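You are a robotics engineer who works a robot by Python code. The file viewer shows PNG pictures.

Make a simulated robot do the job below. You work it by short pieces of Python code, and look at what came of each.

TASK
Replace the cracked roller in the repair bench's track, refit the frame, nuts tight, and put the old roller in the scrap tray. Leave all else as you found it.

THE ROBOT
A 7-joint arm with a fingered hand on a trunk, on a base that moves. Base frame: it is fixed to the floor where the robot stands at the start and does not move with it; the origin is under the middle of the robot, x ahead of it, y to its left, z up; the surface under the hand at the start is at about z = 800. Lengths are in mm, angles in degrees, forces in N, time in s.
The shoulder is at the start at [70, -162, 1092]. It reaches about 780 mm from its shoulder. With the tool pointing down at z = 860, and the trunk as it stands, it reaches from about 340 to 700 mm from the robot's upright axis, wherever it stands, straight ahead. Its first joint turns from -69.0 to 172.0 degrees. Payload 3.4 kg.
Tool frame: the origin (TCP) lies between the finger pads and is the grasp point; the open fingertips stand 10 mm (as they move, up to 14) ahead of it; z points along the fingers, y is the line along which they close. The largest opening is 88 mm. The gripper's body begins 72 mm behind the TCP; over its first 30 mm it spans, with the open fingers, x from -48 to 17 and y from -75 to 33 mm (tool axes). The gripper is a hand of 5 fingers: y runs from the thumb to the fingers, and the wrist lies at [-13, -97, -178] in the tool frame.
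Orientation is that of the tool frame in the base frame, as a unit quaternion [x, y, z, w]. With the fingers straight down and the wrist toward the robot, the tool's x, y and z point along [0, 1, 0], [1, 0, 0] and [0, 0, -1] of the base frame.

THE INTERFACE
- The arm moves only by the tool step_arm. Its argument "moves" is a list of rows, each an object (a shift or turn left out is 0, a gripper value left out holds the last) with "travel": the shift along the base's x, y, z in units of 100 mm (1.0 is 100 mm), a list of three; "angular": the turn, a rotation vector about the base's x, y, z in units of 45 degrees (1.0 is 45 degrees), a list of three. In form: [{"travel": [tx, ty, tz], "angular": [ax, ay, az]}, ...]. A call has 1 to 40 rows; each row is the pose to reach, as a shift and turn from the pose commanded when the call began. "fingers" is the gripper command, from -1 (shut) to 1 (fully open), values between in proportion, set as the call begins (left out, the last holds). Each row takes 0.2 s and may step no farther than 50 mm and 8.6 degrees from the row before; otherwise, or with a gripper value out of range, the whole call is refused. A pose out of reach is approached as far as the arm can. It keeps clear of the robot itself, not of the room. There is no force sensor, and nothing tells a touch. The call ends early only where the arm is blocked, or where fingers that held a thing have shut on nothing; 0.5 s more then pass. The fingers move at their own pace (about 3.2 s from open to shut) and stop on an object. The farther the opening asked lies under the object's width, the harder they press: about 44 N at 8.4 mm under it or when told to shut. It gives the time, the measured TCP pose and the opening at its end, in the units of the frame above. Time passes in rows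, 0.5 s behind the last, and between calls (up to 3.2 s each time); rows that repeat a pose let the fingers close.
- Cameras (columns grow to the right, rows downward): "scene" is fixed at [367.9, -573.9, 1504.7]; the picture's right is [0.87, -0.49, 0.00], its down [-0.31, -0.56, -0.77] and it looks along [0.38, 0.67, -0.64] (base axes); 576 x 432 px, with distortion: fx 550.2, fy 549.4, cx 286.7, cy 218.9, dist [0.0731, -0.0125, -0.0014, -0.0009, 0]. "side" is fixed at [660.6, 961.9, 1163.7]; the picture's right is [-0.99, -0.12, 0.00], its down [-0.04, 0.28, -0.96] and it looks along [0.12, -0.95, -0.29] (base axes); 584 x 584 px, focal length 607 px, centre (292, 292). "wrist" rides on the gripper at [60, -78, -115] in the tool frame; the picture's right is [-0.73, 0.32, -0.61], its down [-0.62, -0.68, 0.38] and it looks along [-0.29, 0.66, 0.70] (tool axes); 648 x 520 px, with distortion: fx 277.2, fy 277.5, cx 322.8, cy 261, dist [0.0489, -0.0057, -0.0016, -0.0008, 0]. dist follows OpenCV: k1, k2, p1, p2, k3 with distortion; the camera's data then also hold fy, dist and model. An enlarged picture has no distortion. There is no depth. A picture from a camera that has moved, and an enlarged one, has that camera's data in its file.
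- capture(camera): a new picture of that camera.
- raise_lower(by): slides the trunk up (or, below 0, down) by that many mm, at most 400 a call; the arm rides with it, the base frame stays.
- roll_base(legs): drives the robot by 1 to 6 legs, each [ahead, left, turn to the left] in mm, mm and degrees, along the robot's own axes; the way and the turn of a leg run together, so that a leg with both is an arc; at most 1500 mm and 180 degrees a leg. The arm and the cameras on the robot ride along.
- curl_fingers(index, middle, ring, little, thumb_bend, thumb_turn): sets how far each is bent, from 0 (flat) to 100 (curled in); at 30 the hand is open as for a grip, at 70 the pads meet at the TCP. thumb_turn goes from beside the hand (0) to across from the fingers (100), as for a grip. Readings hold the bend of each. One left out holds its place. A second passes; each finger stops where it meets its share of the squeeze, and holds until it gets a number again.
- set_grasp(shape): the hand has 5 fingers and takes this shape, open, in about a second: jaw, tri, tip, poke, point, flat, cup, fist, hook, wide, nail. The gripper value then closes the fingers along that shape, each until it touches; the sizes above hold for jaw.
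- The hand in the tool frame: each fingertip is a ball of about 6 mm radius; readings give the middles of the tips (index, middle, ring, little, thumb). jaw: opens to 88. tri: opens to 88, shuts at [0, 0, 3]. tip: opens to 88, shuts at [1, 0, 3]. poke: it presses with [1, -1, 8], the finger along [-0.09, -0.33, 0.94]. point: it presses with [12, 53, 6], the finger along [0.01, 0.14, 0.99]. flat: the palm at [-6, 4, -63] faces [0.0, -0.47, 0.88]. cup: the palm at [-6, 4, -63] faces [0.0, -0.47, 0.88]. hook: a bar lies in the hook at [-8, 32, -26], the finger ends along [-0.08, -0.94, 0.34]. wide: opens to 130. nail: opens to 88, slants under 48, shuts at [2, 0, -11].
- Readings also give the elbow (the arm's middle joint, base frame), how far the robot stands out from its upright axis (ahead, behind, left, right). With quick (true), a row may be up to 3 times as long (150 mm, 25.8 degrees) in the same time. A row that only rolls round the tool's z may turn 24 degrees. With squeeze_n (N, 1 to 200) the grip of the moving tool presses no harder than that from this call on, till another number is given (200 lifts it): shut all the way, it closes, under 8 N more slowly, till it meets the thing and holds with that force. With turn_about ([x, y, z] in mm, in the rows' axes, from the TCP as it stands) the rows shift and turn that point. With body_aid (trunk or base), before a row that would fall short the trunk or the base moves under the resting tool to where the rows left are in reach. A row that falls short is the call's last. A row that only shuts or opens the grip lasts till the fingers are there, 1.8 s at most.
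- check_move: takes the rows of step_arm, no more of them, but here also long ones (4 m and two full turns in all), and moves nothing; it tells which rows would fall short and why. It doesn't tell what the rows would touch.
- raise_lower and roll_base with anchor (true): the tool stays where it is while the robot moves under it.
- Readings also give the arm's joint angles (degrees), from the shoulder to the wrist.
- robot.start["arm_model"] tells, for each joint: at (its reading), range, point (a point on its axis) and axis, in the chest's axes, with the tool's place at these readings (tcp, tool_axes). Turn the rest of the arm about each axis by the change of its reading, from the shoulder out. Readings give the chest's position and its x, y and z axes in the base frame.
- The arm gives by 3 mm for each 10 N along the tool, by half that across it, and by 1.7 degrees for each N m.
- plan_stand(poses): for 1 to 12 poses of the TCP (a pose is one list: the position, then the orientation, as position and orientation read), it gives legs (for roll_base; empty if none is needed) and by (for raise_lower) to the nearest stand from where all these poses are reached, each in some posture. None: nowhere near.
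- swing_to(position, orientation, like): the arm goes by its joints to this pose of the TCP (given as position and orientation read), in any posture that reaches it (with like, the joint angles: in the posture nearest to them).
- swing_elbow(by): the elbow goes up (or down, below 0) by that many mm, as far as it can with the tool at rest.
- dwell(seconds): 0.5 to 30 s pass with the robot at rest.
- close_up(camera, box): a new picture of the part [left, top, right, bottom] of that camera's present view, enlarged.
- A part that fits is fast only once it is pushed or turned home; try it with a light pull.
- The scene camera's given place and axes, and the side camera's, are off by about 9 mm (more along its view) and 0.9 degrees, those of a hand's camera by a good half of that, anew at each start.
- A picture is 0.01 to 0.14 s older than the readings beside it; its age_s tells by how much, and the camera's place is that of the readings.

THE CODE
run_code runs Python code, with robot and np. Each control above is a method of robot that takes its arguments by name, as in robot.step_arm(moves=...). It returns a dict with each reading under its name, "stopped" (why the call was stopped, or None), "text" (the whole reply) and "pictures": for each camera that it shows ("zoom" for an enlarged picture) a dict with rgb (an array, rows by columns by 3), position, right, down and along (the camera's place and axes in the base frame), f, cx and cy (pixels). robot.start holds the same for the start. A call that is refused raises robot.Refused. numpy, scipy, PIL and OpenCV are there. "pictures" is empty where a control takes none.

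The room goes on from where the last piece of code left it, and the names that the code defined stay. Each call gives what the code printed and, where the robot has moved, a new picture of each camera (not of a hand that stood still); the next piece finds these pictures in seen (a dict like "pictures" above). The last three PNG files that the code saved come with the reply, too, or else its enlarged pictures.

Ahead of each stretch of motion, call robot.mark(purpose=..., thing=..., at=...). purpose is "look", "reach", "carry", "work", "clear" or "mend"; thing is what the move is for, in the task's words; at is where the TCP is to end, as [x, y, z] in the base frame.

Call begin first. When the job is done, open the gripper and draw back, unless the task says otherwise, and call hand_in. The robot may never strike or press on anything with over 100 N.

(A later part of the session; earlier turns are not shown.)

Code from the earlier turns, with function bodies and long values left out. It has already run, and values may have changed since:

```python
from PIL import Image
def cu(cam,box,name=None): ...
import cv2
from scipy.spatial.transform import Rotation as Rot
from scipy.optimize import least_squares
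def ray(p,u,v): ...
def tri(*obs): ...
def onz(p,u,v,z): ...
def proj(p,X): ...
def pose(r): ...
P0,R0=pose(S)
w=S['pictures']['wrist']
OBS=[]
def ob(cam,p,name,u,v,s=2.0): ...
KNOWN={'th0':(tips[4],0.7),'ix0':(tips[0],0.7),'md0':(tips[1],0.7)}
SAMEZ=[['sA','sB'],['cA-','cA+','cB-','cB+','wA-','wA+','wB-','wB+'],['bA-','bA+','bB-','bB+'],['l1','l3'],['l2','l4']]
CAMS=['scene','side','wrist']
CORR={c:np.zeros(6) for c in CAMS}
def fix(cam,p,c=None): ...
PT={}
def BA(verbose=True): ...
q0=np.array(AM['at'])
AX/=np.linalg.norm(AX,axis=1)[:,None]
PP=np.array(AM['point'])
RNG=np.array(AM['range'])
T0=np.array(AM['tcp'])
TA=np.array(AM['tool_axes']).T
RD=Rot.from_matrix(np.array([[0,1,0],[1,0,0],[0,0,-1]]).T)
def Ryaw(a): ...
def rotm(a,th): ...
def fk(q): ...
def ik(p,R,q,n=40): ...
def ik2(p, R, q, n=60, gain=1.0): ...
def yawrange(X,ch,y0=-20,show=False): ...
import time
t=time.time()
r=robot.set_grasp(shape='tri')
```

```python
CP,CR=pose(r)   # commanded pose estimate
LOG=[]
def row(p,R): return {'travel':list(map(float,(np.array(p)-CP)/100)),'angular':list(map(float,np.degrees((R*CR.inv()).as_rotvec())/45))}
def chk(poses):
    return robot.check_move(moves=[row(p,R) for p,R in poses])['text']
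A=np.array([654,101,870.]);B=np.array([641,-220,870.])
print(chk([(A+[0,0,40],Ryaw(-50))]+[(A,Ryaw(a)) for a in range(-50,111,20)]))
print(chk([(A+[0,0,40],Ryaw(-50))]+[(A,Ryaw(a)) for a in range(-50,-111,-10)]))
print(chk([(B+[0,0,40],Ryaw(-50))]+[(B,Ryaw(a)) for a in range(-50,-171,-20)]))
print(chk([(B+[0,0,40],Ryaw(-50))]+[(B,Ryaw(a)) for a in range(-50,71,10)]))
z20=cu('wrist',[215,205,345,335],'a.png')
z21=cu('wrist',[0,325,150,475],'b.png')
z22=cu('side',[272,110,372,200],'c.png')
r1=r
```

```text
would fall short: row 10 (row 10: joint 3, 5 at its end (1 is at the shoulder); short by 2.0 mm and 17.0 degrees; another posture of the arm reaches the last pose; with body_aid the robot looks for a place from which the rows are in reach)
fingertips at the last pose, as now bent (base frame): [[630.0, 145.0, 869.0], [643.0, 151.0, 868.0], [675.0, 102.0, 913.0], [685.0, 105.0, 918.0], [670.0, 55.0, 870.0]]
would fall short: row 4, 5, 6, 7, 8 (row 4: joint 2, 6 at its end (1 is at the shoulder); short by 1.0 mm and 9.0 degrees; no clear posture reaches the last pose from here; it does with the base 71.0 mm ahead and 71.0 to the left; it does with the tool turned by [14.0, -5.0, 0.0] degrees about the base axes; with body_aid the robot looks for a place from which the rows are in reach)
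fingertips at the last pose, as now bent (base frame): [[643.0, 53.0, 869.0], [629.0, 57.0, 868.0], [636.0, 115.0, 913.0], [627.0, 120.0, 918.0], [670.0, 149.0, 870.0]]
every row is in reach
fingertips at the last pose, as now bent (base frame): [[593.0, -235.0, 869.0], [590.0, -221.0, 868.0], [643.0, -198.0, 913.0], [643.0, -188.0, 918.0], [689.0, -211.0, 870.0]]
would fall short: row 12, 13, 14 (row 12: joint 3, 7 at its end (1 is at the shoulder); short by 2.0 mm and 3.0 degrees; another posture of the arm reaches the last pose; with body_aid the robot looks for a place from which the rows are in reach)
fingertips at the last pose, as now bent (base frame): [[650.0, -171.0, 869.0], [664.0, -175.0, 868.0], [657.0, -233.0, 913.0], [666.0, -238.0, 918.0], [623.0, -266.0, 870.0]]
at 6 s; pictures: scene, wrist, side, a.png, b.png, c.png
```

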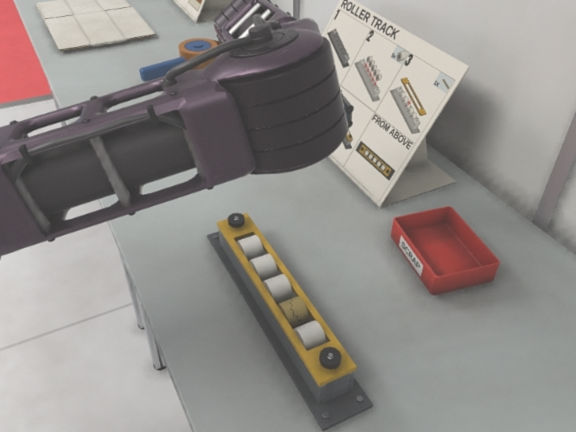

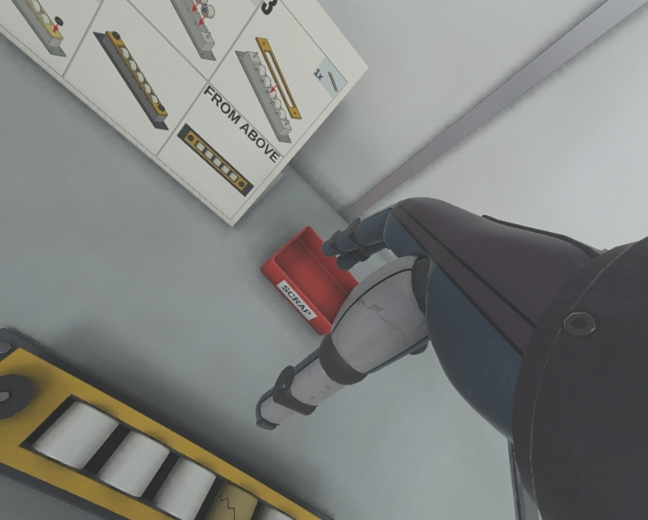

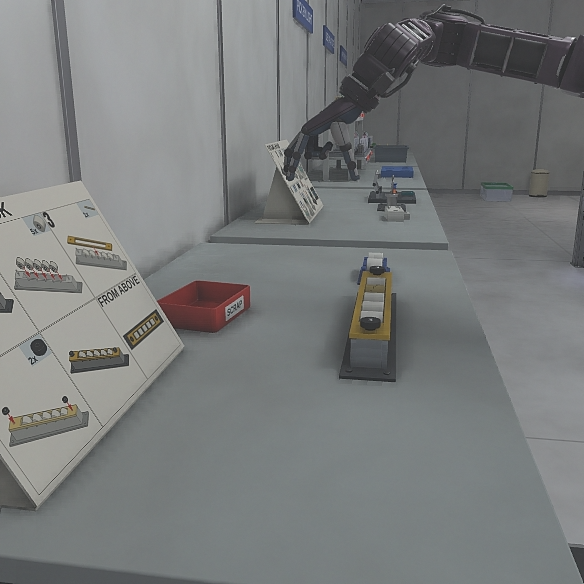

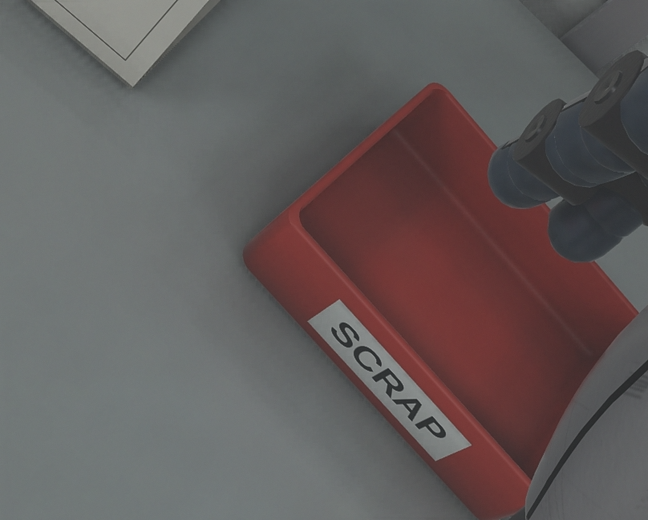

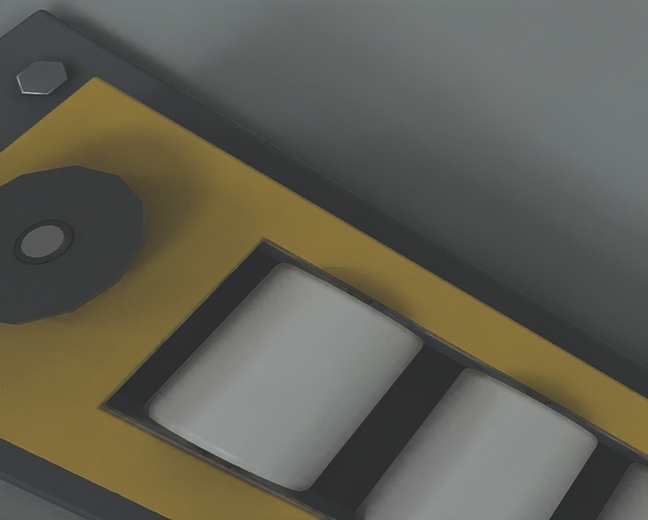

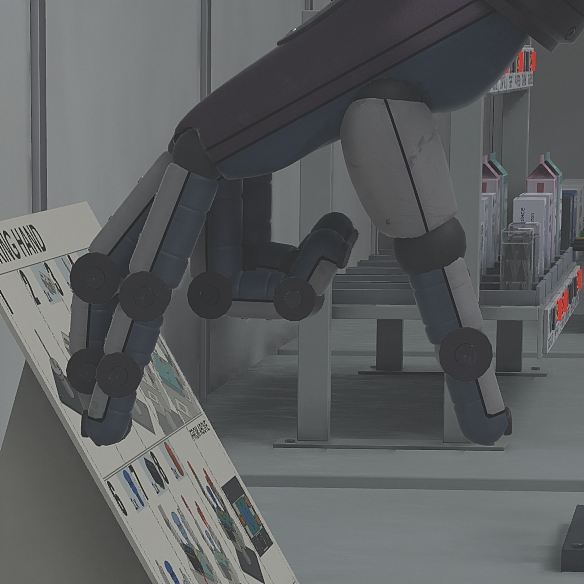

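```python
for n,u,v in [('sh',133,86),('l1',339,299),('l2',307,321),('l3',471,445),('l4',436,461)]: ob('wrist',z20,n,u,v)
for n,u,v in [('sA',42,241),('bA+',42,77),('cA+',95,78),('wA+',264,238),('wA-',99,407)]: ob('wrist',z21,n,u,v,3)
def tipsW(r):
    P,R=pose(r);return [P+R.apply(t) for t in r['fingertips']]
t1=tipsW(r1)
KNOWN.update({'th1':(t1[4],.7),'ix1':(t1[0],.7),'md1':(t1[1],.7)})
ob('side',z22,'th1',483,422,4);ob('side',z22,'ix1',108,422,4);ob('wrist',z20,'ix1',521,176,4);ob('wrist',z20,'md1',581,230,4)
BA()
def path(way,v=40,w=8.0,ease=True):
    # way: list of (p,R); returns list of poses with smooth timing
    pts=[(CP,CR)]+[(np.array(p,float),R) for p,R in way]
    seg=[max(np.linalg.norm(b[0]-a[0])/v,np.degrees((b[1]*a[1].inv()).magnitude())/w,1e-6) for a,b in zip(pts,pts[1:])]
    cum=np.r_[0,np.cumsum(seg)];L=cum[-1]
    if ease and L>1.5:
        n=int(np.ceil(L+1.1));wt=np.ones(n);wt[0]=0.5;wt[-1]=0.4
    else:
        n=int(np.ceil(L));wt=np.ones(n)
    out=[]
    for s in np.cumsum(wt)/wt.sum()*L:
        i=min(np.searchsorted(cum,s,side='right')-1,len(seg)-1);f=(s-cum[i])/seg[i]
        a,b=pts[i],pts[i+1]
        out.append((a[0]+f*(b[0]-a[0]),Rot.from_rotvec(f*(b[1]*a[1].inv()).as_rotvec())*a[1]))
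    return out
def g(mm): return float(np.clip(mm/44-1,-1,1))
def yawof(R): 
    x=R.apply([0,1,0]);return np.degrees(np.arctan2(x[1],x[0]))
def send(poses,quiet=False,**kw):
    global CP,CR,last
    r=robot.step_arm(moves=[row(p,R) for p,R in poses],**kw)
    last=r;P,R=pose(r)
    if r['stopped']:
        print('STOPPED',r['text']);CP,CR=P,R
    else: CP,CR=np.array(poses[-1][0],float),poses[-1][1]
    LOG.append((CP.copy(),CR,{k:x for k,x in r.items() if k!='pictures'}))
    if not quiet: print('t',r['t'],'P',P,'err',(P-CP).round(1),'yaw',round(yawof(R),1),'rerr',np.degrees((R*CR.inv()).as_rotvec()).round(1),'gap',r['finger_gap'],'tips',[r['fingertips'][i] for i in (0,1,4)])
    return r
def go(way,v=40,w=8.0,**kw): return send(path(way,v,w),**kw)
A=np.r_[PT['sA'][:2],870]
r=go([(A+[0,0,75],Ryaw(-40)),(A+[0,0,35],Ryaw(-50))],fingers=g(50))
print(r['text'])
```

```text
scene [ 2.63  9.15  8.95 -0.93  0.16 -0.07] [2.89 2.96 3.09 0.2  0.17 0.14]
side [ 0.86 -2.82  9.66  0.19 -0.15 -0.09] [2.37 1.62 2.36 0.1  0.13 0.16]
wrist [ 4.51 -0.28 -4.08  0.58 -0.32 -0.1 ] [0.79 0.7  0.9  0.16 0.18 0.14]
bA+ [681.4 141.2 808.6] [1.  1.2 0.9]
bA- [627.3 143.3 808.6] [1.  1.2 0.9]
bB+ [ 665.9 -259.   808.6] [1.2 1.8 0.9]
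bB- [ 612.  -256.6  808.6] [1.  1.8 0.9]
cA+ [682.4 122.6 857.4] [0.9 1.  0.8]
cA- [625.  125.1 857.5] [0.9 1.  0.8]
cB+ [ 668.9 -240.   857.4] [1.  1.7 0.8]
cB- [ 611.  -238.3  857.6] [0.9 1.7 0.8]
ix0 [ 597.     7.2 1067.9] [0.6 0.6 0.6]
ix1 [ 783.9    5.6 1066.8] [0.6 0.6 0.6]
l1 [905.2 -41.9 834.6] [1.1 1.3 1.3]
l2 [905.3 -42.1 808.4] [1.1 1.4 1.4]
l3 [ 889.2 -120.1  834.6] [1.1 1.5 1.3]
l4 [ 889.3 -120.4  808.5] [1.1 1.5 1.4]
md0 [ 597.8   -6.8 1066.8] [0.7 0.6 0.7]
md1 [ 785.1   -9.1 1065.4] [0.6 0.6 0.6]
sA [653.1 102.3 873.6] [0.9 1.  0.8]
sB [ 640.7 -217.2  873.6] [0.9 1.6 0.8]
sh [946.9  70.3 803.4] [1.1 1.3 1.6]
th0 [ 497.8    1.8 1069.4] [0.6 0.6 0.6]
th1 [ 684.5   -1.6 1068.3] [0.6 0.7 0.6]
wA+ [670.6  71.3 857.5] [0.9 1.  0.8]
wA- [633.1  72.9 857.5] [0.9 1.  0.8]
wB+ [ 660.8 -188.1  857.5] [1.1 1.7 0.8]
wB- [ 623.1 -186.1  857.5] [0.9 1.6 0.8]
t 7.6 P [652.5 101.2 907.2] err [-0.6 -1.1  2.2] yaw -50.1 rerr [-0.1  0.3 -0.1] gap 51.4 tips [[6.8, 31.2, 4.0], [-7.0, 30.6, 3.0], [0.0, -31.8, 3.3]]
t: 7.6
position: [652.5, 101.2, 907.2]
orientation: [0.94, 0.341, -0.003, 0.0]
finger_gap: 51.4
shape: tri
bend: [47.0, 47.0, 95.0, 96.0, 46.0, 99.0]
fingertips: [[6.8, 31.2, 4.0], [-7.0, 30.6, 3.0], [-21.3, -6.6, -45.7], [-31.8, -6.9, -51.8], [0.0, -31.8, 3.3]]
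joint angles: [97.6, -19.4, -129.7, 77.1, -94.4, 81.2, -33.3]
elbow: [542.0, -41.2, 1240.8]
joints allow a turn about the tool's z of: [10.0, -140.0]
trunk travel left (down, up): [-706.0, 234.0]
robot x, y, heading: [185.7, -0.0, -0.5]
stands out: [508.0, 261.0, 261.0, 261.0]
chest position: [187.7, -0.6, 1220.0]
chest axes: [[1.0, -0.0055, -0.001], [0.0055, 1.0, 0.0001], [0.001, -0.0001, 1.0]]
at 8 s; pictures: scene, wrist, side
```

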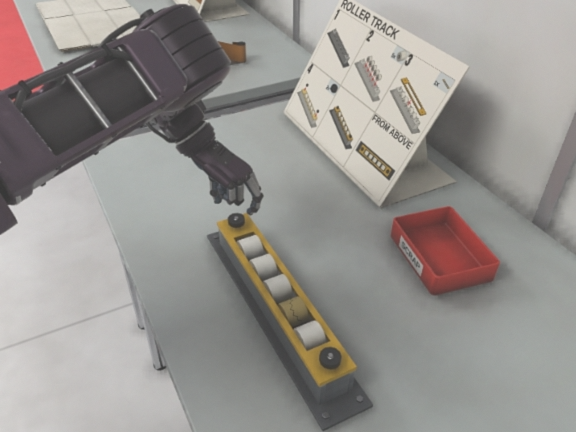

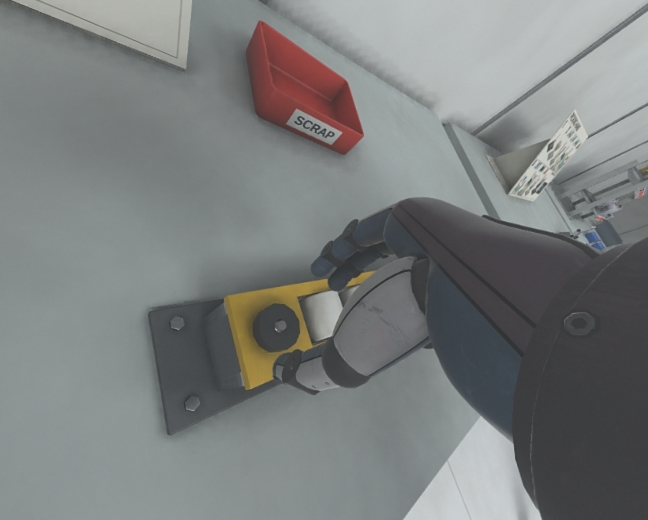

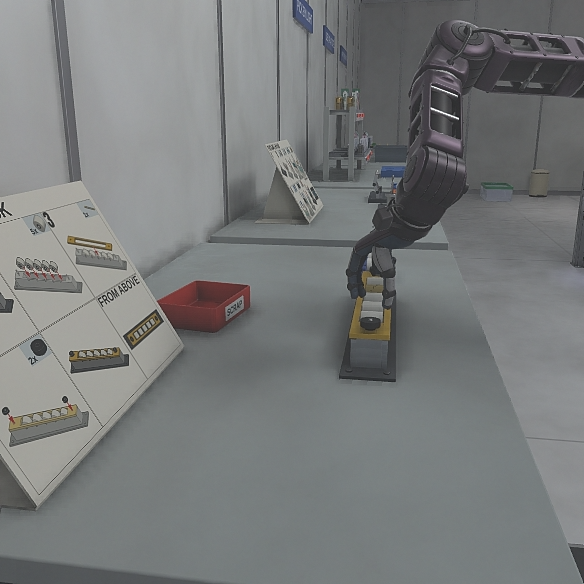

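```python
r2=robot.capture(camera='wrist');print(r2['text'])
z23=cu('wrist',[140,250,370,440],'a.png')
z24=cu('side',[325,270,422,367],'b.png')
z25=cu('wrist',[165,10,375,170],'c.png')
```

```text
taken
at 8 s; pictures: a.png, b.png, c.png
```

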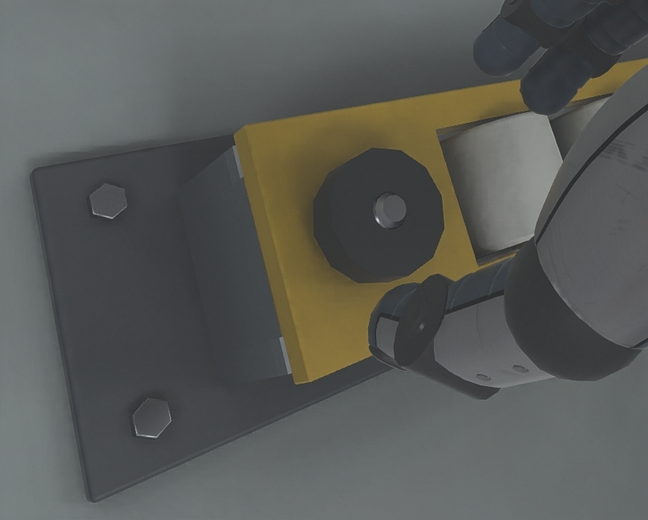

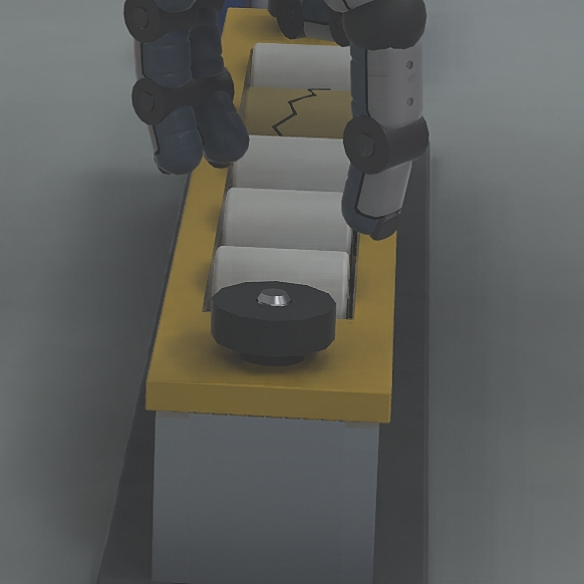

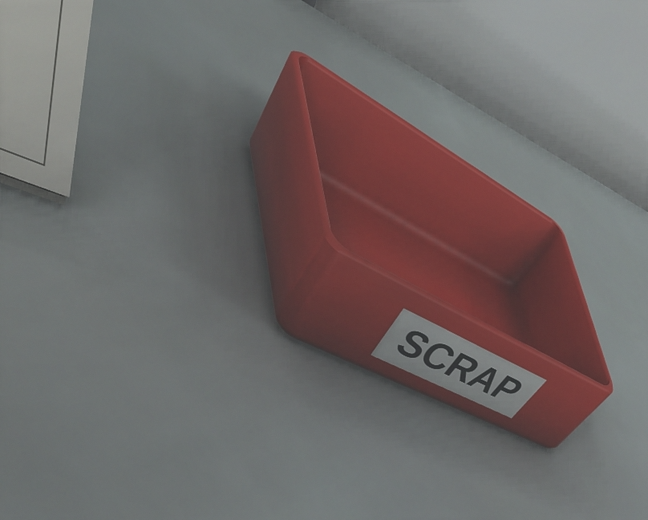

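```python
for n,u,v in [('sA',393,208),('bA+',109,200),('bA-',152,418),('cA+',246,126),('cA-',309,382),('wA+',435,129),('wA-',477,265),('ix2',497,51),('md2',546,89)]: ob('wrist',z23,n,u,v,2 if n[-1]!='2' else 4)
for n,u,v in [('sh',70,196),('l1',404,308),('l2',371,355),('l3',546,379),('l4',512,418)]: ob('wrist',z25,n,u,v)
t2=tipsW(last);KNOWN.update({'th2':(t2[4],.7),'ix2':(t2[0],.7),'md2':(t2[1],.7)})
for n,u,v in [('ix2',178,150),('md2',225,142),('th2',368,211)]: ob('side',z24,n,u,v,4)
for n,u,v in [('sA',273,292),('cA+',146,380),('cA-',392,392),('wA-',353,319),('wA+',203,311)]: ob('side',z24,n,u,v)
OBS=[o for o in OBS if not (o[0]=='side' and o[2]=='sA' and o[3]==293)]
def BA(verbose=True,only=None):
    names=sorted({o[2] for o in OBS})
    st=sorted({tuple(o[1]['position']) for o in OBS if o[0]=='wrist'})
    x0=[CORR[c] for c in CAMS]
    for n in names:
        if n in PT: x0.append(PT[n]);continue
        if n in KNOWN: x0.append(KNOWN[n][0]);continue
        l=[(fix(o[0],o[1]),o[3],o[4]) for o in OBS if o[2]==n]
        x0.append(tri(*l)[0] if len(l)>1 else onz(*l[0],840))
    x0=np.concatenate(x0+[np.zeros(6*len(st))]);k0=18+3*len(names)
    ci=np.array([CAMS.index(o[0]) for o in OBS]);ni=np.array([names.index(o[2]) for o in OBS])
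    si=np.array([st.index(tuple(o[1]['position'])) if o[0]=='wrist' else len(st) for o in OBS])
    M=np.array([[o[1]['right'],o[1]['down'],o[1]['along']] for o in OBS]);C=np.array([o[1]['position'] for o in OBS])
    xy=[]
    for o,m in zip(OBS,M):
        d=m@ray(o[1],o[3],o[4])[1];xy.append(d[:2]/d[2])
    xy=np.array(xy);W=np.array([o[1]['f']/o[5] for o in OBS])[:,None]
    def res(x):
        cs=x[:18].reshape(3,6);ps=x[18:k0].reshape(-1,3);ss=np.r_[x[k0:],np.zeros(6)].reshape(-1,6)
        c=cs[ci]+ss[si]
        d=np.einsum('nij,nj->ni',M,ps[ni]-C)-c[:,:3]
        d=Rot.from_rotvec(-np.radians(c[:,3:])).apply(d)
        r=list(((d[:,:2]/d[:,2:]-xy)*W).ravel())
        r+=list((cs/(np.array([[1],[1],[.55]])*np.array([5,5,9,.55,.55,.55]))).ravel())
        r+=list((ss[:-1]/np.array([.6,.6,.6,.1,.1,.1])).ravel())
        for n,(X,s) in KNOWN.items():
            if n in names: r+=list((ps[names.index(n)]-X)/s)
        for g_ in SAMEZ:
            zs=np.array([ps[names.index(n)][2] for n in g_ if n in names])
            if len(zs): r+=list((zs-zs.mean())/0.2)
        return np.array(r)
    sol=least_squares(res,x0,loss='soft_l1',f_scale=2)
    x=sol.x;cov=np.linalg.pinv(sol.jac.T@sol.jac);sd=np.sqrt(np.diag(cov))
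    for i,c in enumerate(CAMS): CORR[c]=x[6*i:6*i+6]
    for i,n in enumerate(names): PT[n]=x[18+3*i:21+3*i]
    if verbose:
        for i,c in enumerate(CAMS): print(c,CORR[c].round(2),sd[6*i:6*i+6].round(2))
        for i,n in enumerate(names):
            if n not in KNOWN and (only is None or n in only): print(n,PT[n].round(1),sd[18+3*i:21+3*i].round(1))
    r=res(x)
    for i,o in enumerate(OBS):
        if np.abs(r[2*i:2*i+2]).max()>1.8: print('resid',o[0],o[2],(r[2*i:2*i+2]*o[5]).round(1))
BA()
f24=fix('side',z24);f23=fix('wrist',z23)
def atY(p,u,v,y):
    o,d=ray(p,u,v);return (o+d*(y-o[1])/d[1]).round(1)
y=PT['sA'][1]
print('nut top l/r',atY(f24,212,299,y),atY(f24,336,303,y),'bottom',atY(f24,211,336,y),atY(f24,335,340,y),'collar',atY(f24,240,354,y),atY(f24,305,356,y))
print('front top/bot',atY(f24,273,321,y+15),atY(f24,272,358,y+15))
print('frame bottom',atY(f24,146,408,PT['cA+'][1]),atY(f24,391,421,PT['cA-'][1]),'body',atY(f24,155,420,PT['cA+'][1]),atY(f24,379,430,PT['cA-'][1]))
print('roller1',atY(f24,213,247,46),atY(f24,350,253,46))
print(z23['position'],pose(last)[0]+pose(last)[1].apply([60,-78,-115]))
```

```text
scene [ 1.74  9.79  5.59 -0.9   0.27  0.  ] [2.75 2.96 3.35 0.19 0.16 0.17]
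side [-1.54 -1.2   9.7   0.31 -0.02  0.08] [2.69 1.34 2.75 0.08 0.17 0.13]
wrist [ 4.34  0.22 -5.39  0.55 -0.06 -0.02] [0.75 0.77 0.97 0.18 0.16 0.14]
bA+ [682.3 140.6 808.4] [0.7 0.8 0.9]
bA- [628.1 143.  808.4] [0.7 0.9 0.9]
bB+ [ 665.7 -260.6  808.4] [1.2 1.7 0.9]
bB- [ 611.6 -258.1  808.4] [1.1 1.6 0.9]
cA+ [683.2 122.2 857.5] [0.6 0.8 0.7]
cA- [625.4 124.8 857.6] [0.6 0.8 0.7]
cB+ [ 668.7 -241.7  857.5] [1.1 1.6 0.7]
cB- [ 610.6 -239.8  857.6] [1.  1.6 0.7]
l1 [905.9 -43.7 835.1] [1.1 1.3 1.1]
l2 [906.  -44.  808.9] [1.1 1.3 1.2]
l3 [ 889.7 -122.1  835.1] [1.2 1.5 1.1]
l4 [ 889.7 -122.6  808.9] [1.2 1.5 1.2]
sA [653.7 101.8 873.8] [0.5 0.8 0.7]
sB [ 640.4 -218.7  873.8] [0.9 1.5 0.7]
sh [948.   68.6 804. ] [1.1 1.2 1.3]
wA+ [671.1  70.8 857.5] [0.5 0.8 0.7]
wA- [633.5  72.4 857.6] [0.5 0.8 0.7]
wB+ [ 660.7 -189.6  857.5] [1.1 1.5 0.7]
wB- [ 622.8 -187.4  857.5] [0.9 1.5 0.7]
nut top l/r [668.5 101.8 871.7] [638.5 101.8 871.9] bottom [668.5 101.8 862.1] [638.4 101.8 862.3] collar [661.3 101.8 857.7] [645.5 101.8 857.9]
front top/bot [653.7 116.8 871.8] [653.6 116.8 862.4]
frame bottom [683.3 122.2 850.3] [625.1 124.8 850.6] body [681.1 122.2 847.3] [627.8 124.8 848.1]
roller1 [669.   46.  866.8] [633.9  46.  866.6]
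[ 649.2  199.  1019.8] [ 649.18259509  199.76251588 1022.0190981 ]
at 8 s; pictures: none, as the robot has not moved
```

```python
A=np.array([653.8,102.2,870.5])
r=go([(A,Ryaw(-50))],v=20,fingers=g(42))
r=send([(CP,CR)],fingers=-1,squeeze_n=30)
def tcp_cam(p):
    Mc=np.array([p['right'],p['down'],p['along']]).T
    R=Rot.from_matrix(Mc@MT.T);return np.array(p['position'])-R.apply([60,-78,-115]),R
MT=np.array([R0.inv().apply(w[k]) for k in ('right','down','along')]).T
zz=cu('wrist',[240,250,380,380],'a.png');print(tcp_cam(zz)[0])
zs=cu('side',[325,270,422,367],'b.png')
```

```text
t 9.0 P [653.1 101.7 873. ] err [-0.7 -0.5  2.5] yaw -50.0 rerr [-0.1  0.2 -0. ] gap 41.6 tips [[7.1, 26.9, 4.5], [-6.8, 27.1, 3.5], [-0.2, -28.2, 2.6]]
t 10.8 P [653.5 103.2 871.2] err [-0.3  1.   0.7] yaw -50.1 rerr [-0.1  0.2 -0.1] gap 18.4 tips [[8.5, 14.3, 2.6], [-8.6, 15.6, 3.4], [1.4, -17.8, 2.3]]
[653.33976203 102.91465872 872.28128267]
at 11 s; pictures: scene, wrist, side, a.png, b.png
```

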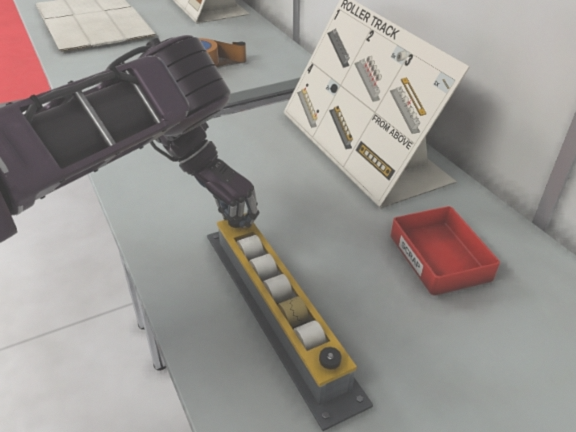

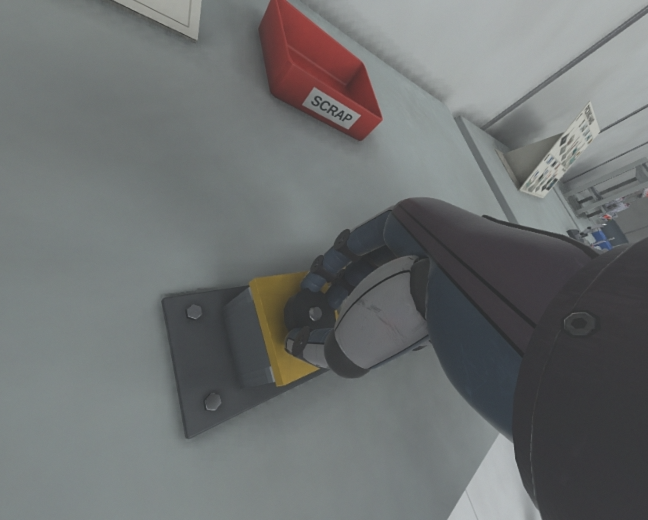

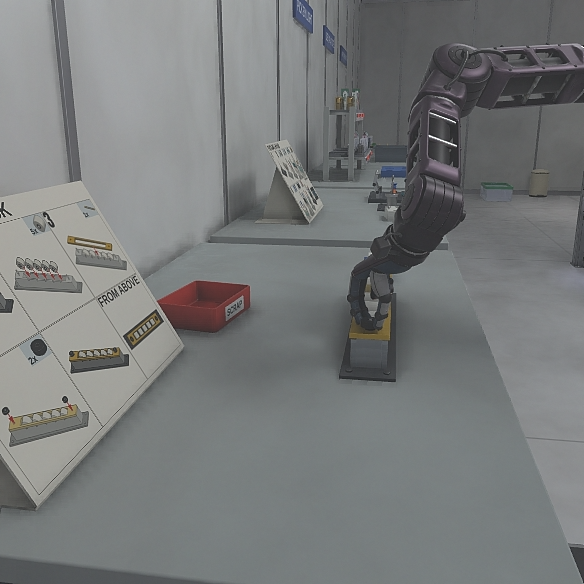

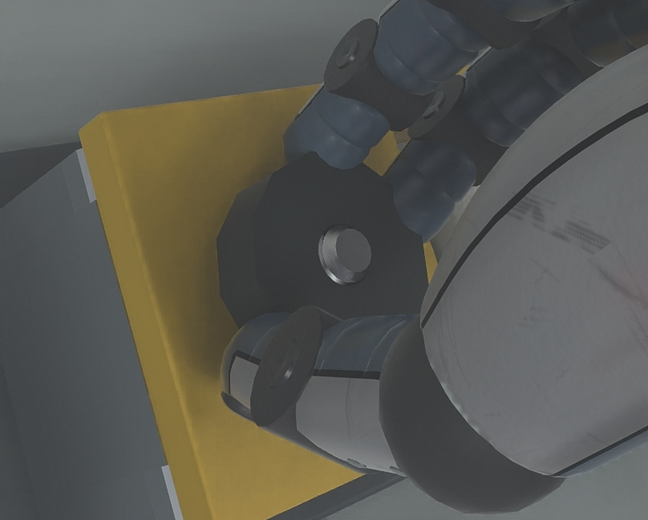

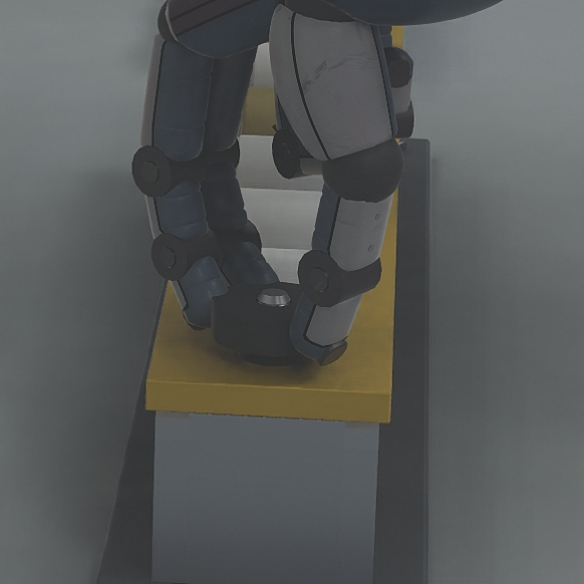

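```python
CP=CP+np.array([-0.5,0,1.5])
def turn(a0,a1,p1=None,step=14,**kw):
    p0=CP.copy();p1=p0 if p1 is None else np.array(p1,float)
    n=int(np.ceil(abs(a1-a0)/step+1));wt=np.ones(n);wt[0]=wt[-1]=0.5
    fs=np.cumsum(wt)/wt.sum()
    return send([(p0+f*(p1-p0),Ryaw(a0+f*(a1-a0))) for f in fs],**kw)
robot.mark(purpose='work',thing='left nut of the frame',at=[654,102,872])
r=turn(-50,90)
print(r['text'])
zz=cu('wrist',[240,250,380,380],'a.png');print(tcp_cam(zz)[0])
zs=cu('side',[325,270,422,367],'b.png')
```

```text
t 14.1 P [649.4 103.7 872.7] err [-3.9  1.5  0.7] yaw 90.2 rerr [0.2 0.1 0.2] gap 15.9 tips [[3.9, 13.1, 2.4], [-4.0, 16.5, 2.5], [-3.6, -18.7, 2.1]]
t: 14.1
position: [649.4, 103.7, 872.7]
orientation: [-0.002, 1.0, 0.002, -0.001]
finger_gap: 15.9
shape: tri
bend: [64.0, 61.0, 100.0, 100.0, 60.0, 100.0]
fingertips: [[3.9, 13.1, 2.4], [-4.0, 16.5, 2.5], [-21.1, -4.1, -55.0], [-30.4, -4.8, -58.8], [-3.6, -18.7, 2.1]]
joint angles: [99.8, -2.6, -147.0, 80.9, -162.4, -16.5, -99.8]
elbow: [561.9, -132.9, 1248.6]
joints allow a turn about the tool's z of: [150.0, 0.0]
trunk travel left (down, up): [-706.0, 234.0]
robot x, y, heading: [185.7, -0.0, -0.5]
stands out: [521.0, 261.0, 261.0, 261.0]
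chest position: [187.7, -1.3, 1219.4]
chest axes: [[1.0, -0.0054, -0.0002], [0.0054, 1.0, 0.0004], [0.0002, -0.0004, 1.0]]
[646.50343113 103.57696419 871.61397899]
at 14 s; pictures: scene, wrist, side, a.png, b.png
```

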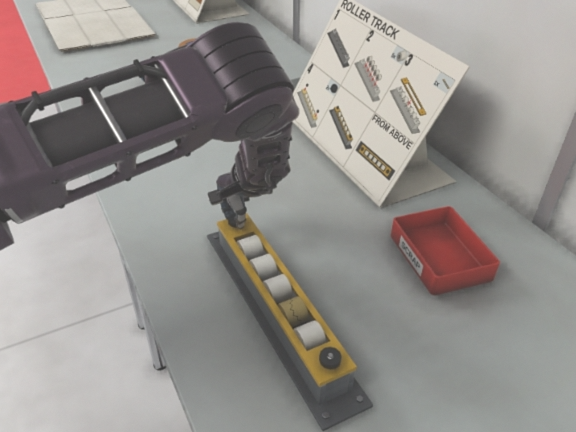

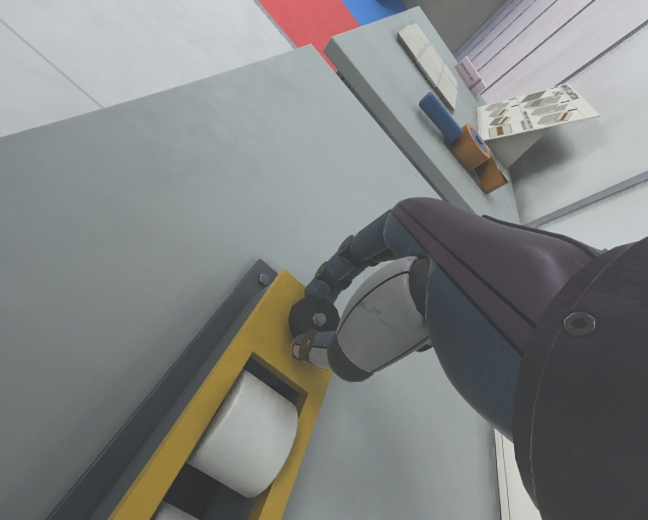

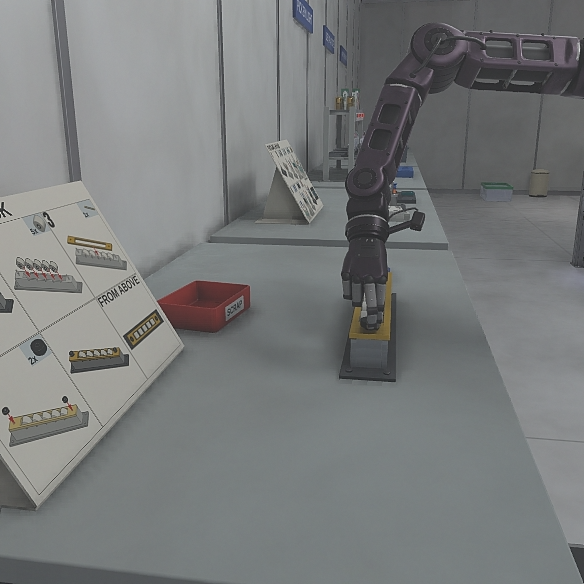

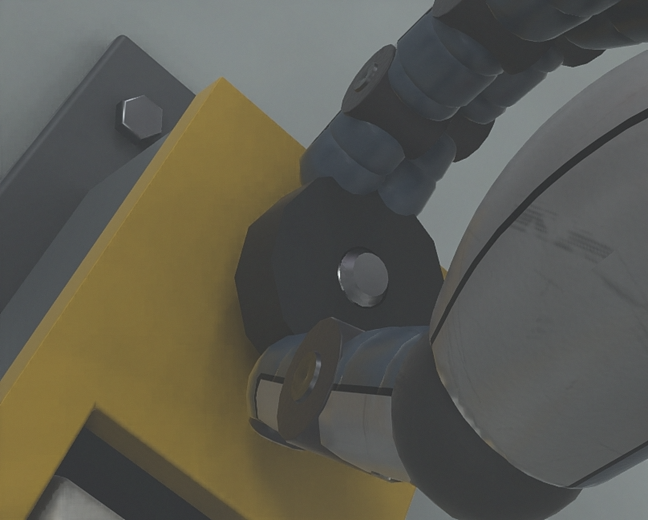

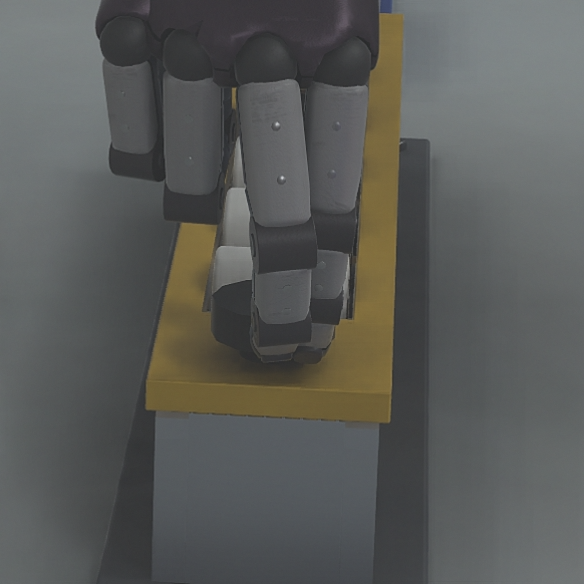

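```python
def enh(a,box,s=3,gain=2.5):
    l,t,r_,b=box;c=np.clip(a[t:b,l:r_].astype(float)*gain,0,255).astype(np.uint8)
    return cv2.resize(c,None,fx=s,fy=s,interpolation=cv2.INTER_CUBIC)
Image.fromarray(np.hstack([enh(z24['rgb'],(190,260,350,390)),enh(zs['rgb'],(190,260,350,390))])).save('a.png')
Image.fromarray(enh(zz['rgb'],(210,140,470,400),2.5)).save('b.png')
fz=fix('wrist',zz)
for n,u,v in [('sA',369,274),('bA-',143,116),('cA-',222,77),('wA-',95,403)]:
    print(n,proj(fz,PT[n]).round(),(u,v),onz(fz,u,v,PT[n][2])-PT[n])
for i in range(3):
    print(tcp_cam(robot.capture(camera='wrist')['pictures']['wrist'])[0])
def fkW(r):
    t,R,_,_=fk(np.array(r['joint angles']));C=np.array(r['chest axes']).T
    return np.array(r['chest position'])+C@t
for c,R,r_ in LOG: print(c,r_['position'],fkW(r_).round(1))
```

```text
sA [377. 295.] (369, 274) [-2.46709589  1.85802919  0.0228867 ]
bA- [148. 129.] (143, 116) [-2.16419224  1.68245966  0.02418861]
cA- [229.  94.] (222, 77) [-2.34401287  1.82955163  0.01912999]
wA- [105. 428.] (95, 403) [-2.72023901  1.90134621  0.03182577]
[646.50343113 103.57696419 871.61397899]
[646.50343113 103.57696419 871.61397899]
[646.50343113 103.57696419 871.61397899]
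[653.08940995 102.31298463 905.        ] [652.5, 101.2, 907.2] [651.5 101.7 906.9]
[653.8 102.2 870.5] [653.1, 101.7, 873.0] [653.4 102.6 872.6]
[653.8 102.2 870.5] [653.5, 103.2, 871.2] [653.  103.3 871.9]
[653.3 102.2 872. ] [649.4, 103.7, 872.7] [649.4 103.5 872.7]
at 14 s; pictures: a.png, b.png
```

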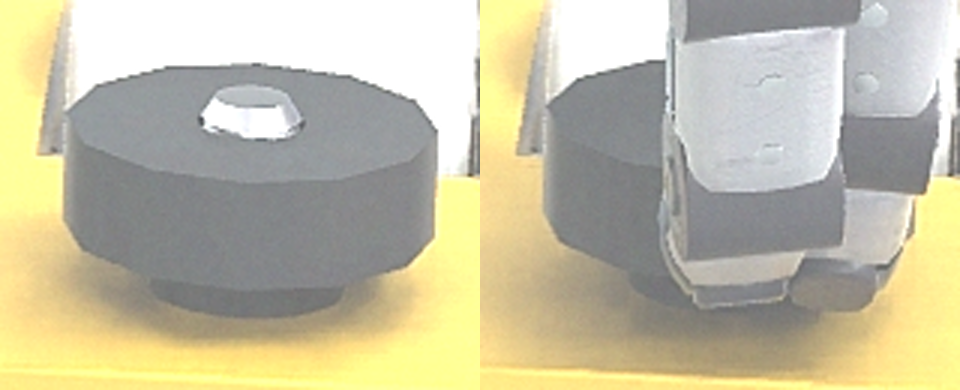

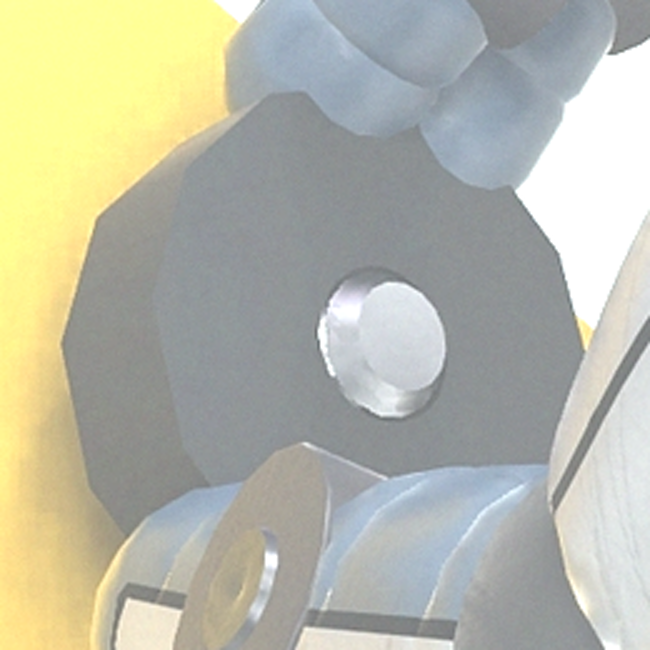

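```python
r=send([(CP,CR)],fingers=g(42))
zo1=cu('wrist',[240,250,380,380])
r=turn(90,-50,step=22)
zz=cu('wrist',[240,250,380,380]);print(tcp_cam(zz)[0]);print(r['joint angles'])
zs=cu('side',[325,270,422,367],'b.png')
Image.fromarray(np.hstack([enh(z24['rgb'],(190,260,350,390)),enh(zs['rgb'],(190,260,350,390))])).save('a.png')
Image.fromarray(np.hstack([enh(zo1['rgb'],(60,40,560,500),1,2),enh(zz['rgb'],(60,40,560,500),1,2)])).save('c.png')
```

```text
t 15.6 P [653.  102.5 873.5] err [-0.3  0.3  1.5] yaw 90.1 rerr [ 0.2 -0.   0.1] gap 42.7 tips [[6.8, 26.7, 4.2], [-7.6, 27.7, 3.5], [-0.1, -27.5, 2.3]]
t 17.8 P [653.2 103.4 871.6] err [-0.1  1.2 -0.4] yaw -50.2 rerr [ 0.1  0.3 -0.2] gap 42.8 tips [[6.8, 26.7, 4.2], [-7.6, 27.7, 3.5], [-0.1, -27.5, 2.3]]
[652.90761566 101.90639809 870.61269194]
[90.6, -20.0, -131.0, 72.1, -99.1, 80.8, -33.3]
at 18 s; pictures: scene, wrist, side, b.png, a.png, c.png
```

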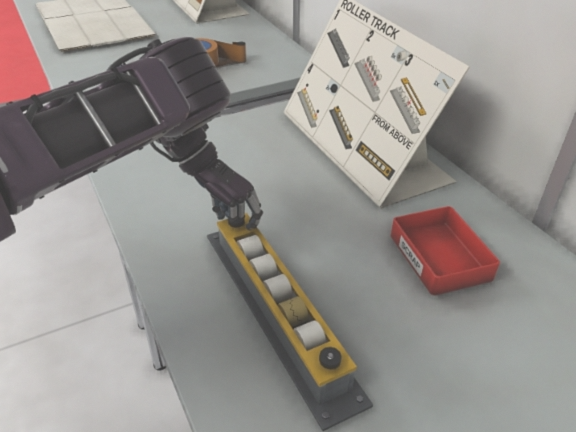

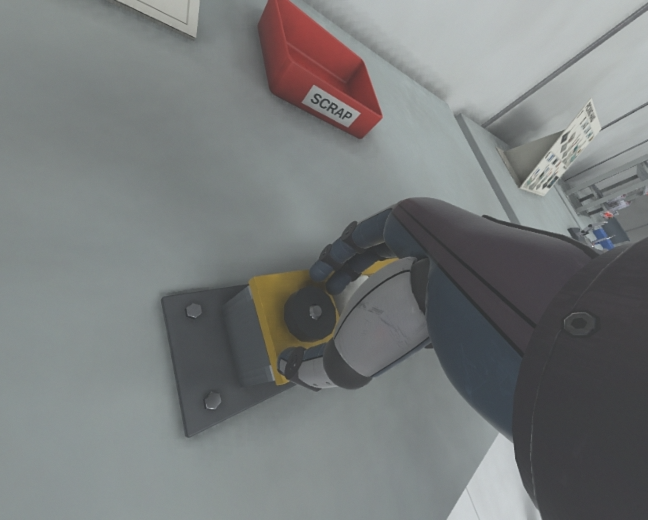

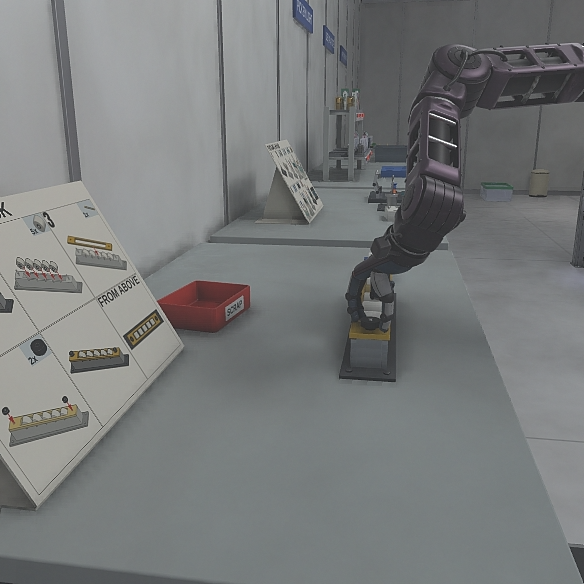

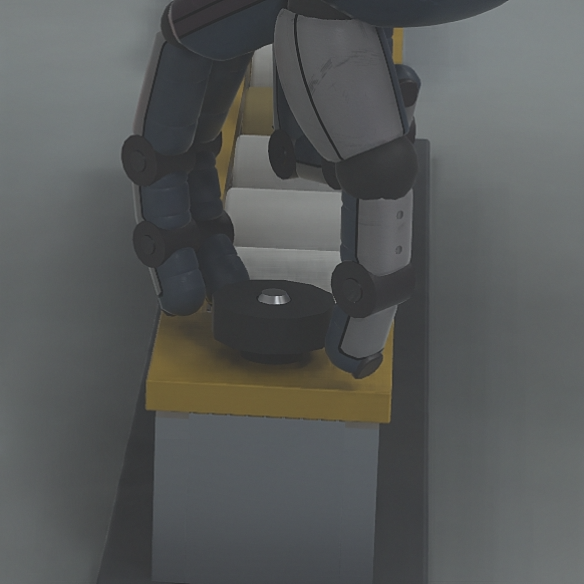

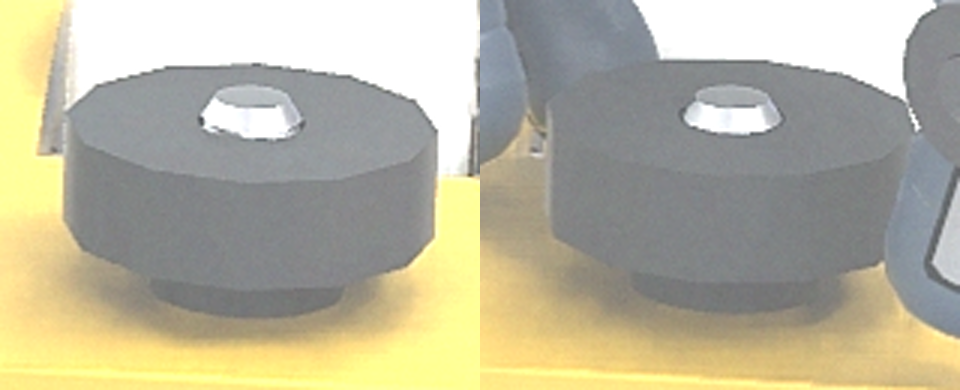

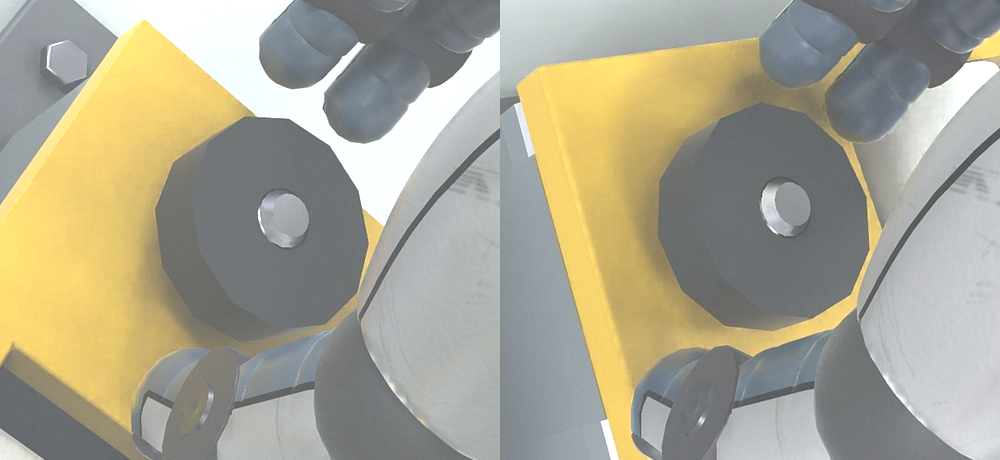

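```python
def edge(p,cols=(265,290),rows=(255,290)):
    a=p['rgb'][rows[0]:rows[1],cols[0]:cols[1]].astype(float).mean(2).mean(1)
    d=-np.diff(a);i=d.argmax();w_=np.clip(d[max(i-2,0):i+3],0,None)
    return rows[0]+(np.arange(max(i-2,0),max(i-2,0)+len(w_))*w_).sum()/w_.sum()
print(edge(z24),edge(zs))
r=send([(np.array([653.5,102.2,871.0]),CR)],fingers=-1,squeeze_n=12)
za=cu('wrist',[240,250,380,380])
r=turn(-50,85,p1=CP+[0,0,1.5],step=18)
zb=cu('wrist',[240,250,380,380])
zs=cu('side',[325,270,422,367],'b.png')
Image.fromarray(np.hstack([enh(za['rgb'],(60,40,560,500),1,2),enh(zb['rgb'],(60,40,560,500),1,2)])).save('c.png')
```

```text
280.60224331320103 278.91434540389974
t 18.4 P [653.2 103.8 871.1] err [-0.3  1.6  0.1] yaw -50.1 rerr [ 0.2  0.3 -0.1] gap 26.2 tips [[6.3, 18.5, 3.9], [-7.2, 18.6, 3.6], [0.6, -20.7, 2.4]]
t 21.2 P [652.9 103.6 871.6] err [-0.6  1.4 -0.9] yaw 85.0 rerr [-0.1  0.1 -0. ] gap 20.2 tips [[8.2, 15.4, 3.2], [-6.8, 16.4, 4.9], [-0.1, -18.2, 1.6]]
at 21 s; pictures: scene, wrist, side, b.png, c.png
```

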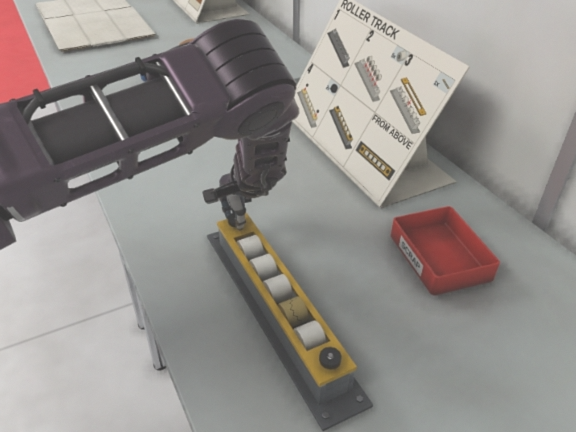

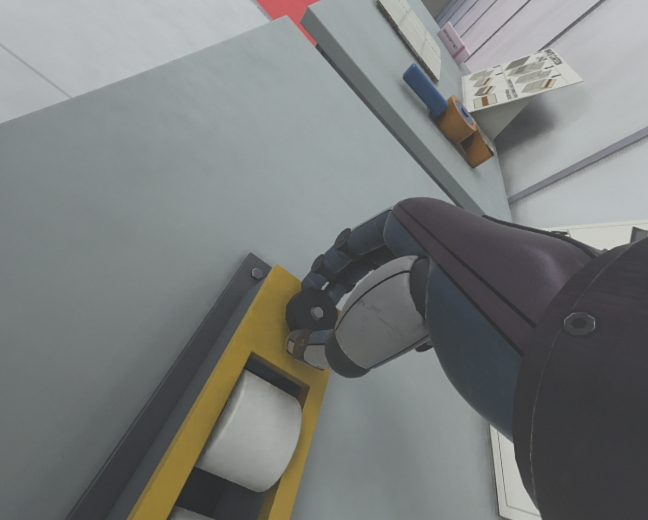

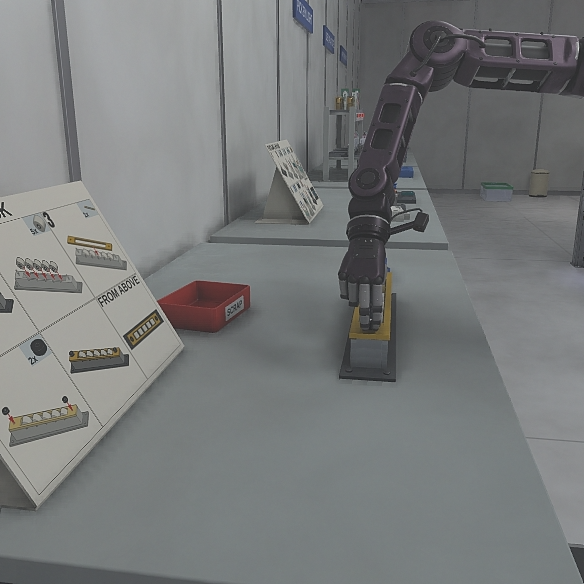

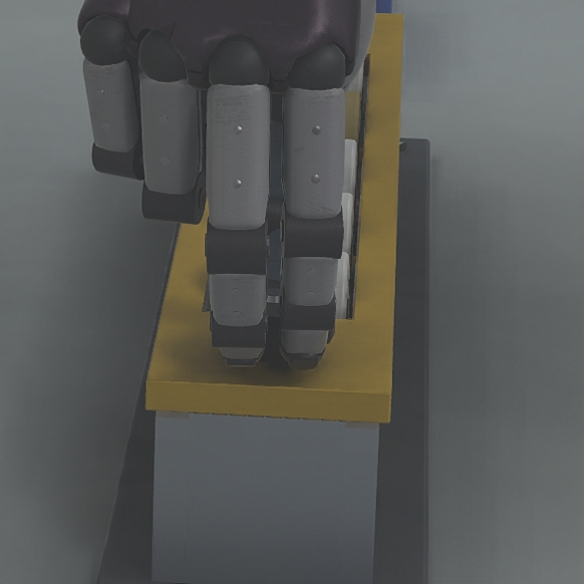

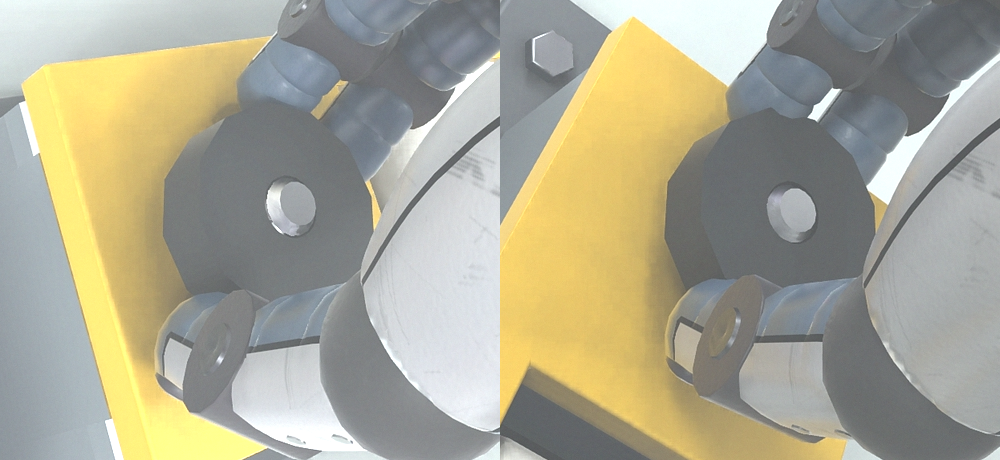

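```python
E0=edge(z24);H=[]
def heightA():
    p=cu('side',[325,270,422,367]);return (E0-edge(p,rows=(250,290)))*0.257,p
def back(a0,a1,p1=None):
    send([(CP,CR)],fingers=g(38),quiet=True)
    return turn(a0,a1,p1=p1,step=23,quiet=True)
ims=[]
for k in range(2):
    back(85,-50,p1=[653.5,102.2,871.3+0.45*k])
    h,p=heightA();H.append(h);print('h',round(h,2),last['finger_gap'])
    send([(CP,CR)],fingers=-1,squeeze_n=12,quiet=True)
    r=turn(-50,85,p1=CP+[0,0,2],step=20)
    ims.append(enh(cu('wrist',[240,250,380,380])['rgb'],(60,40,560,500),1,2))
Image.fromarray(np.hstack(ims)).save('c.png')
Image.fromarray(np.hstack([enh(z24['rgb'],(190,260,350,390)),enh(p['rgb'],(190,260,350,390))])).save('a.png')
```

```text
h 0.91 38.1
t 29.4 P [653.6 102.9 872.1] err [ 0.1  0.7 -1.2] yaw 84.8 rerr [ 0.1  0.1 -0.2] gap 21.8 tips [[6.5, 15.7, 3.3], [-7.4, 15.8, 4.1], [-0.2, -18.7, 2.5]]
h 1.38 38.8
t 37.8 P [652.  101.  872.6] err [-1.5 -1.2 -1.1] yaw 84.7 rerr [ 0.   0.3 -0.3] gap 23.3 tips [[7.5, 16.6, 2.7], [-8.4, 17.3, 2.4], [0.8, -16.6, 2.0]]
at 38 s; pictures: scene, wrist, side, c.png, a.png
```

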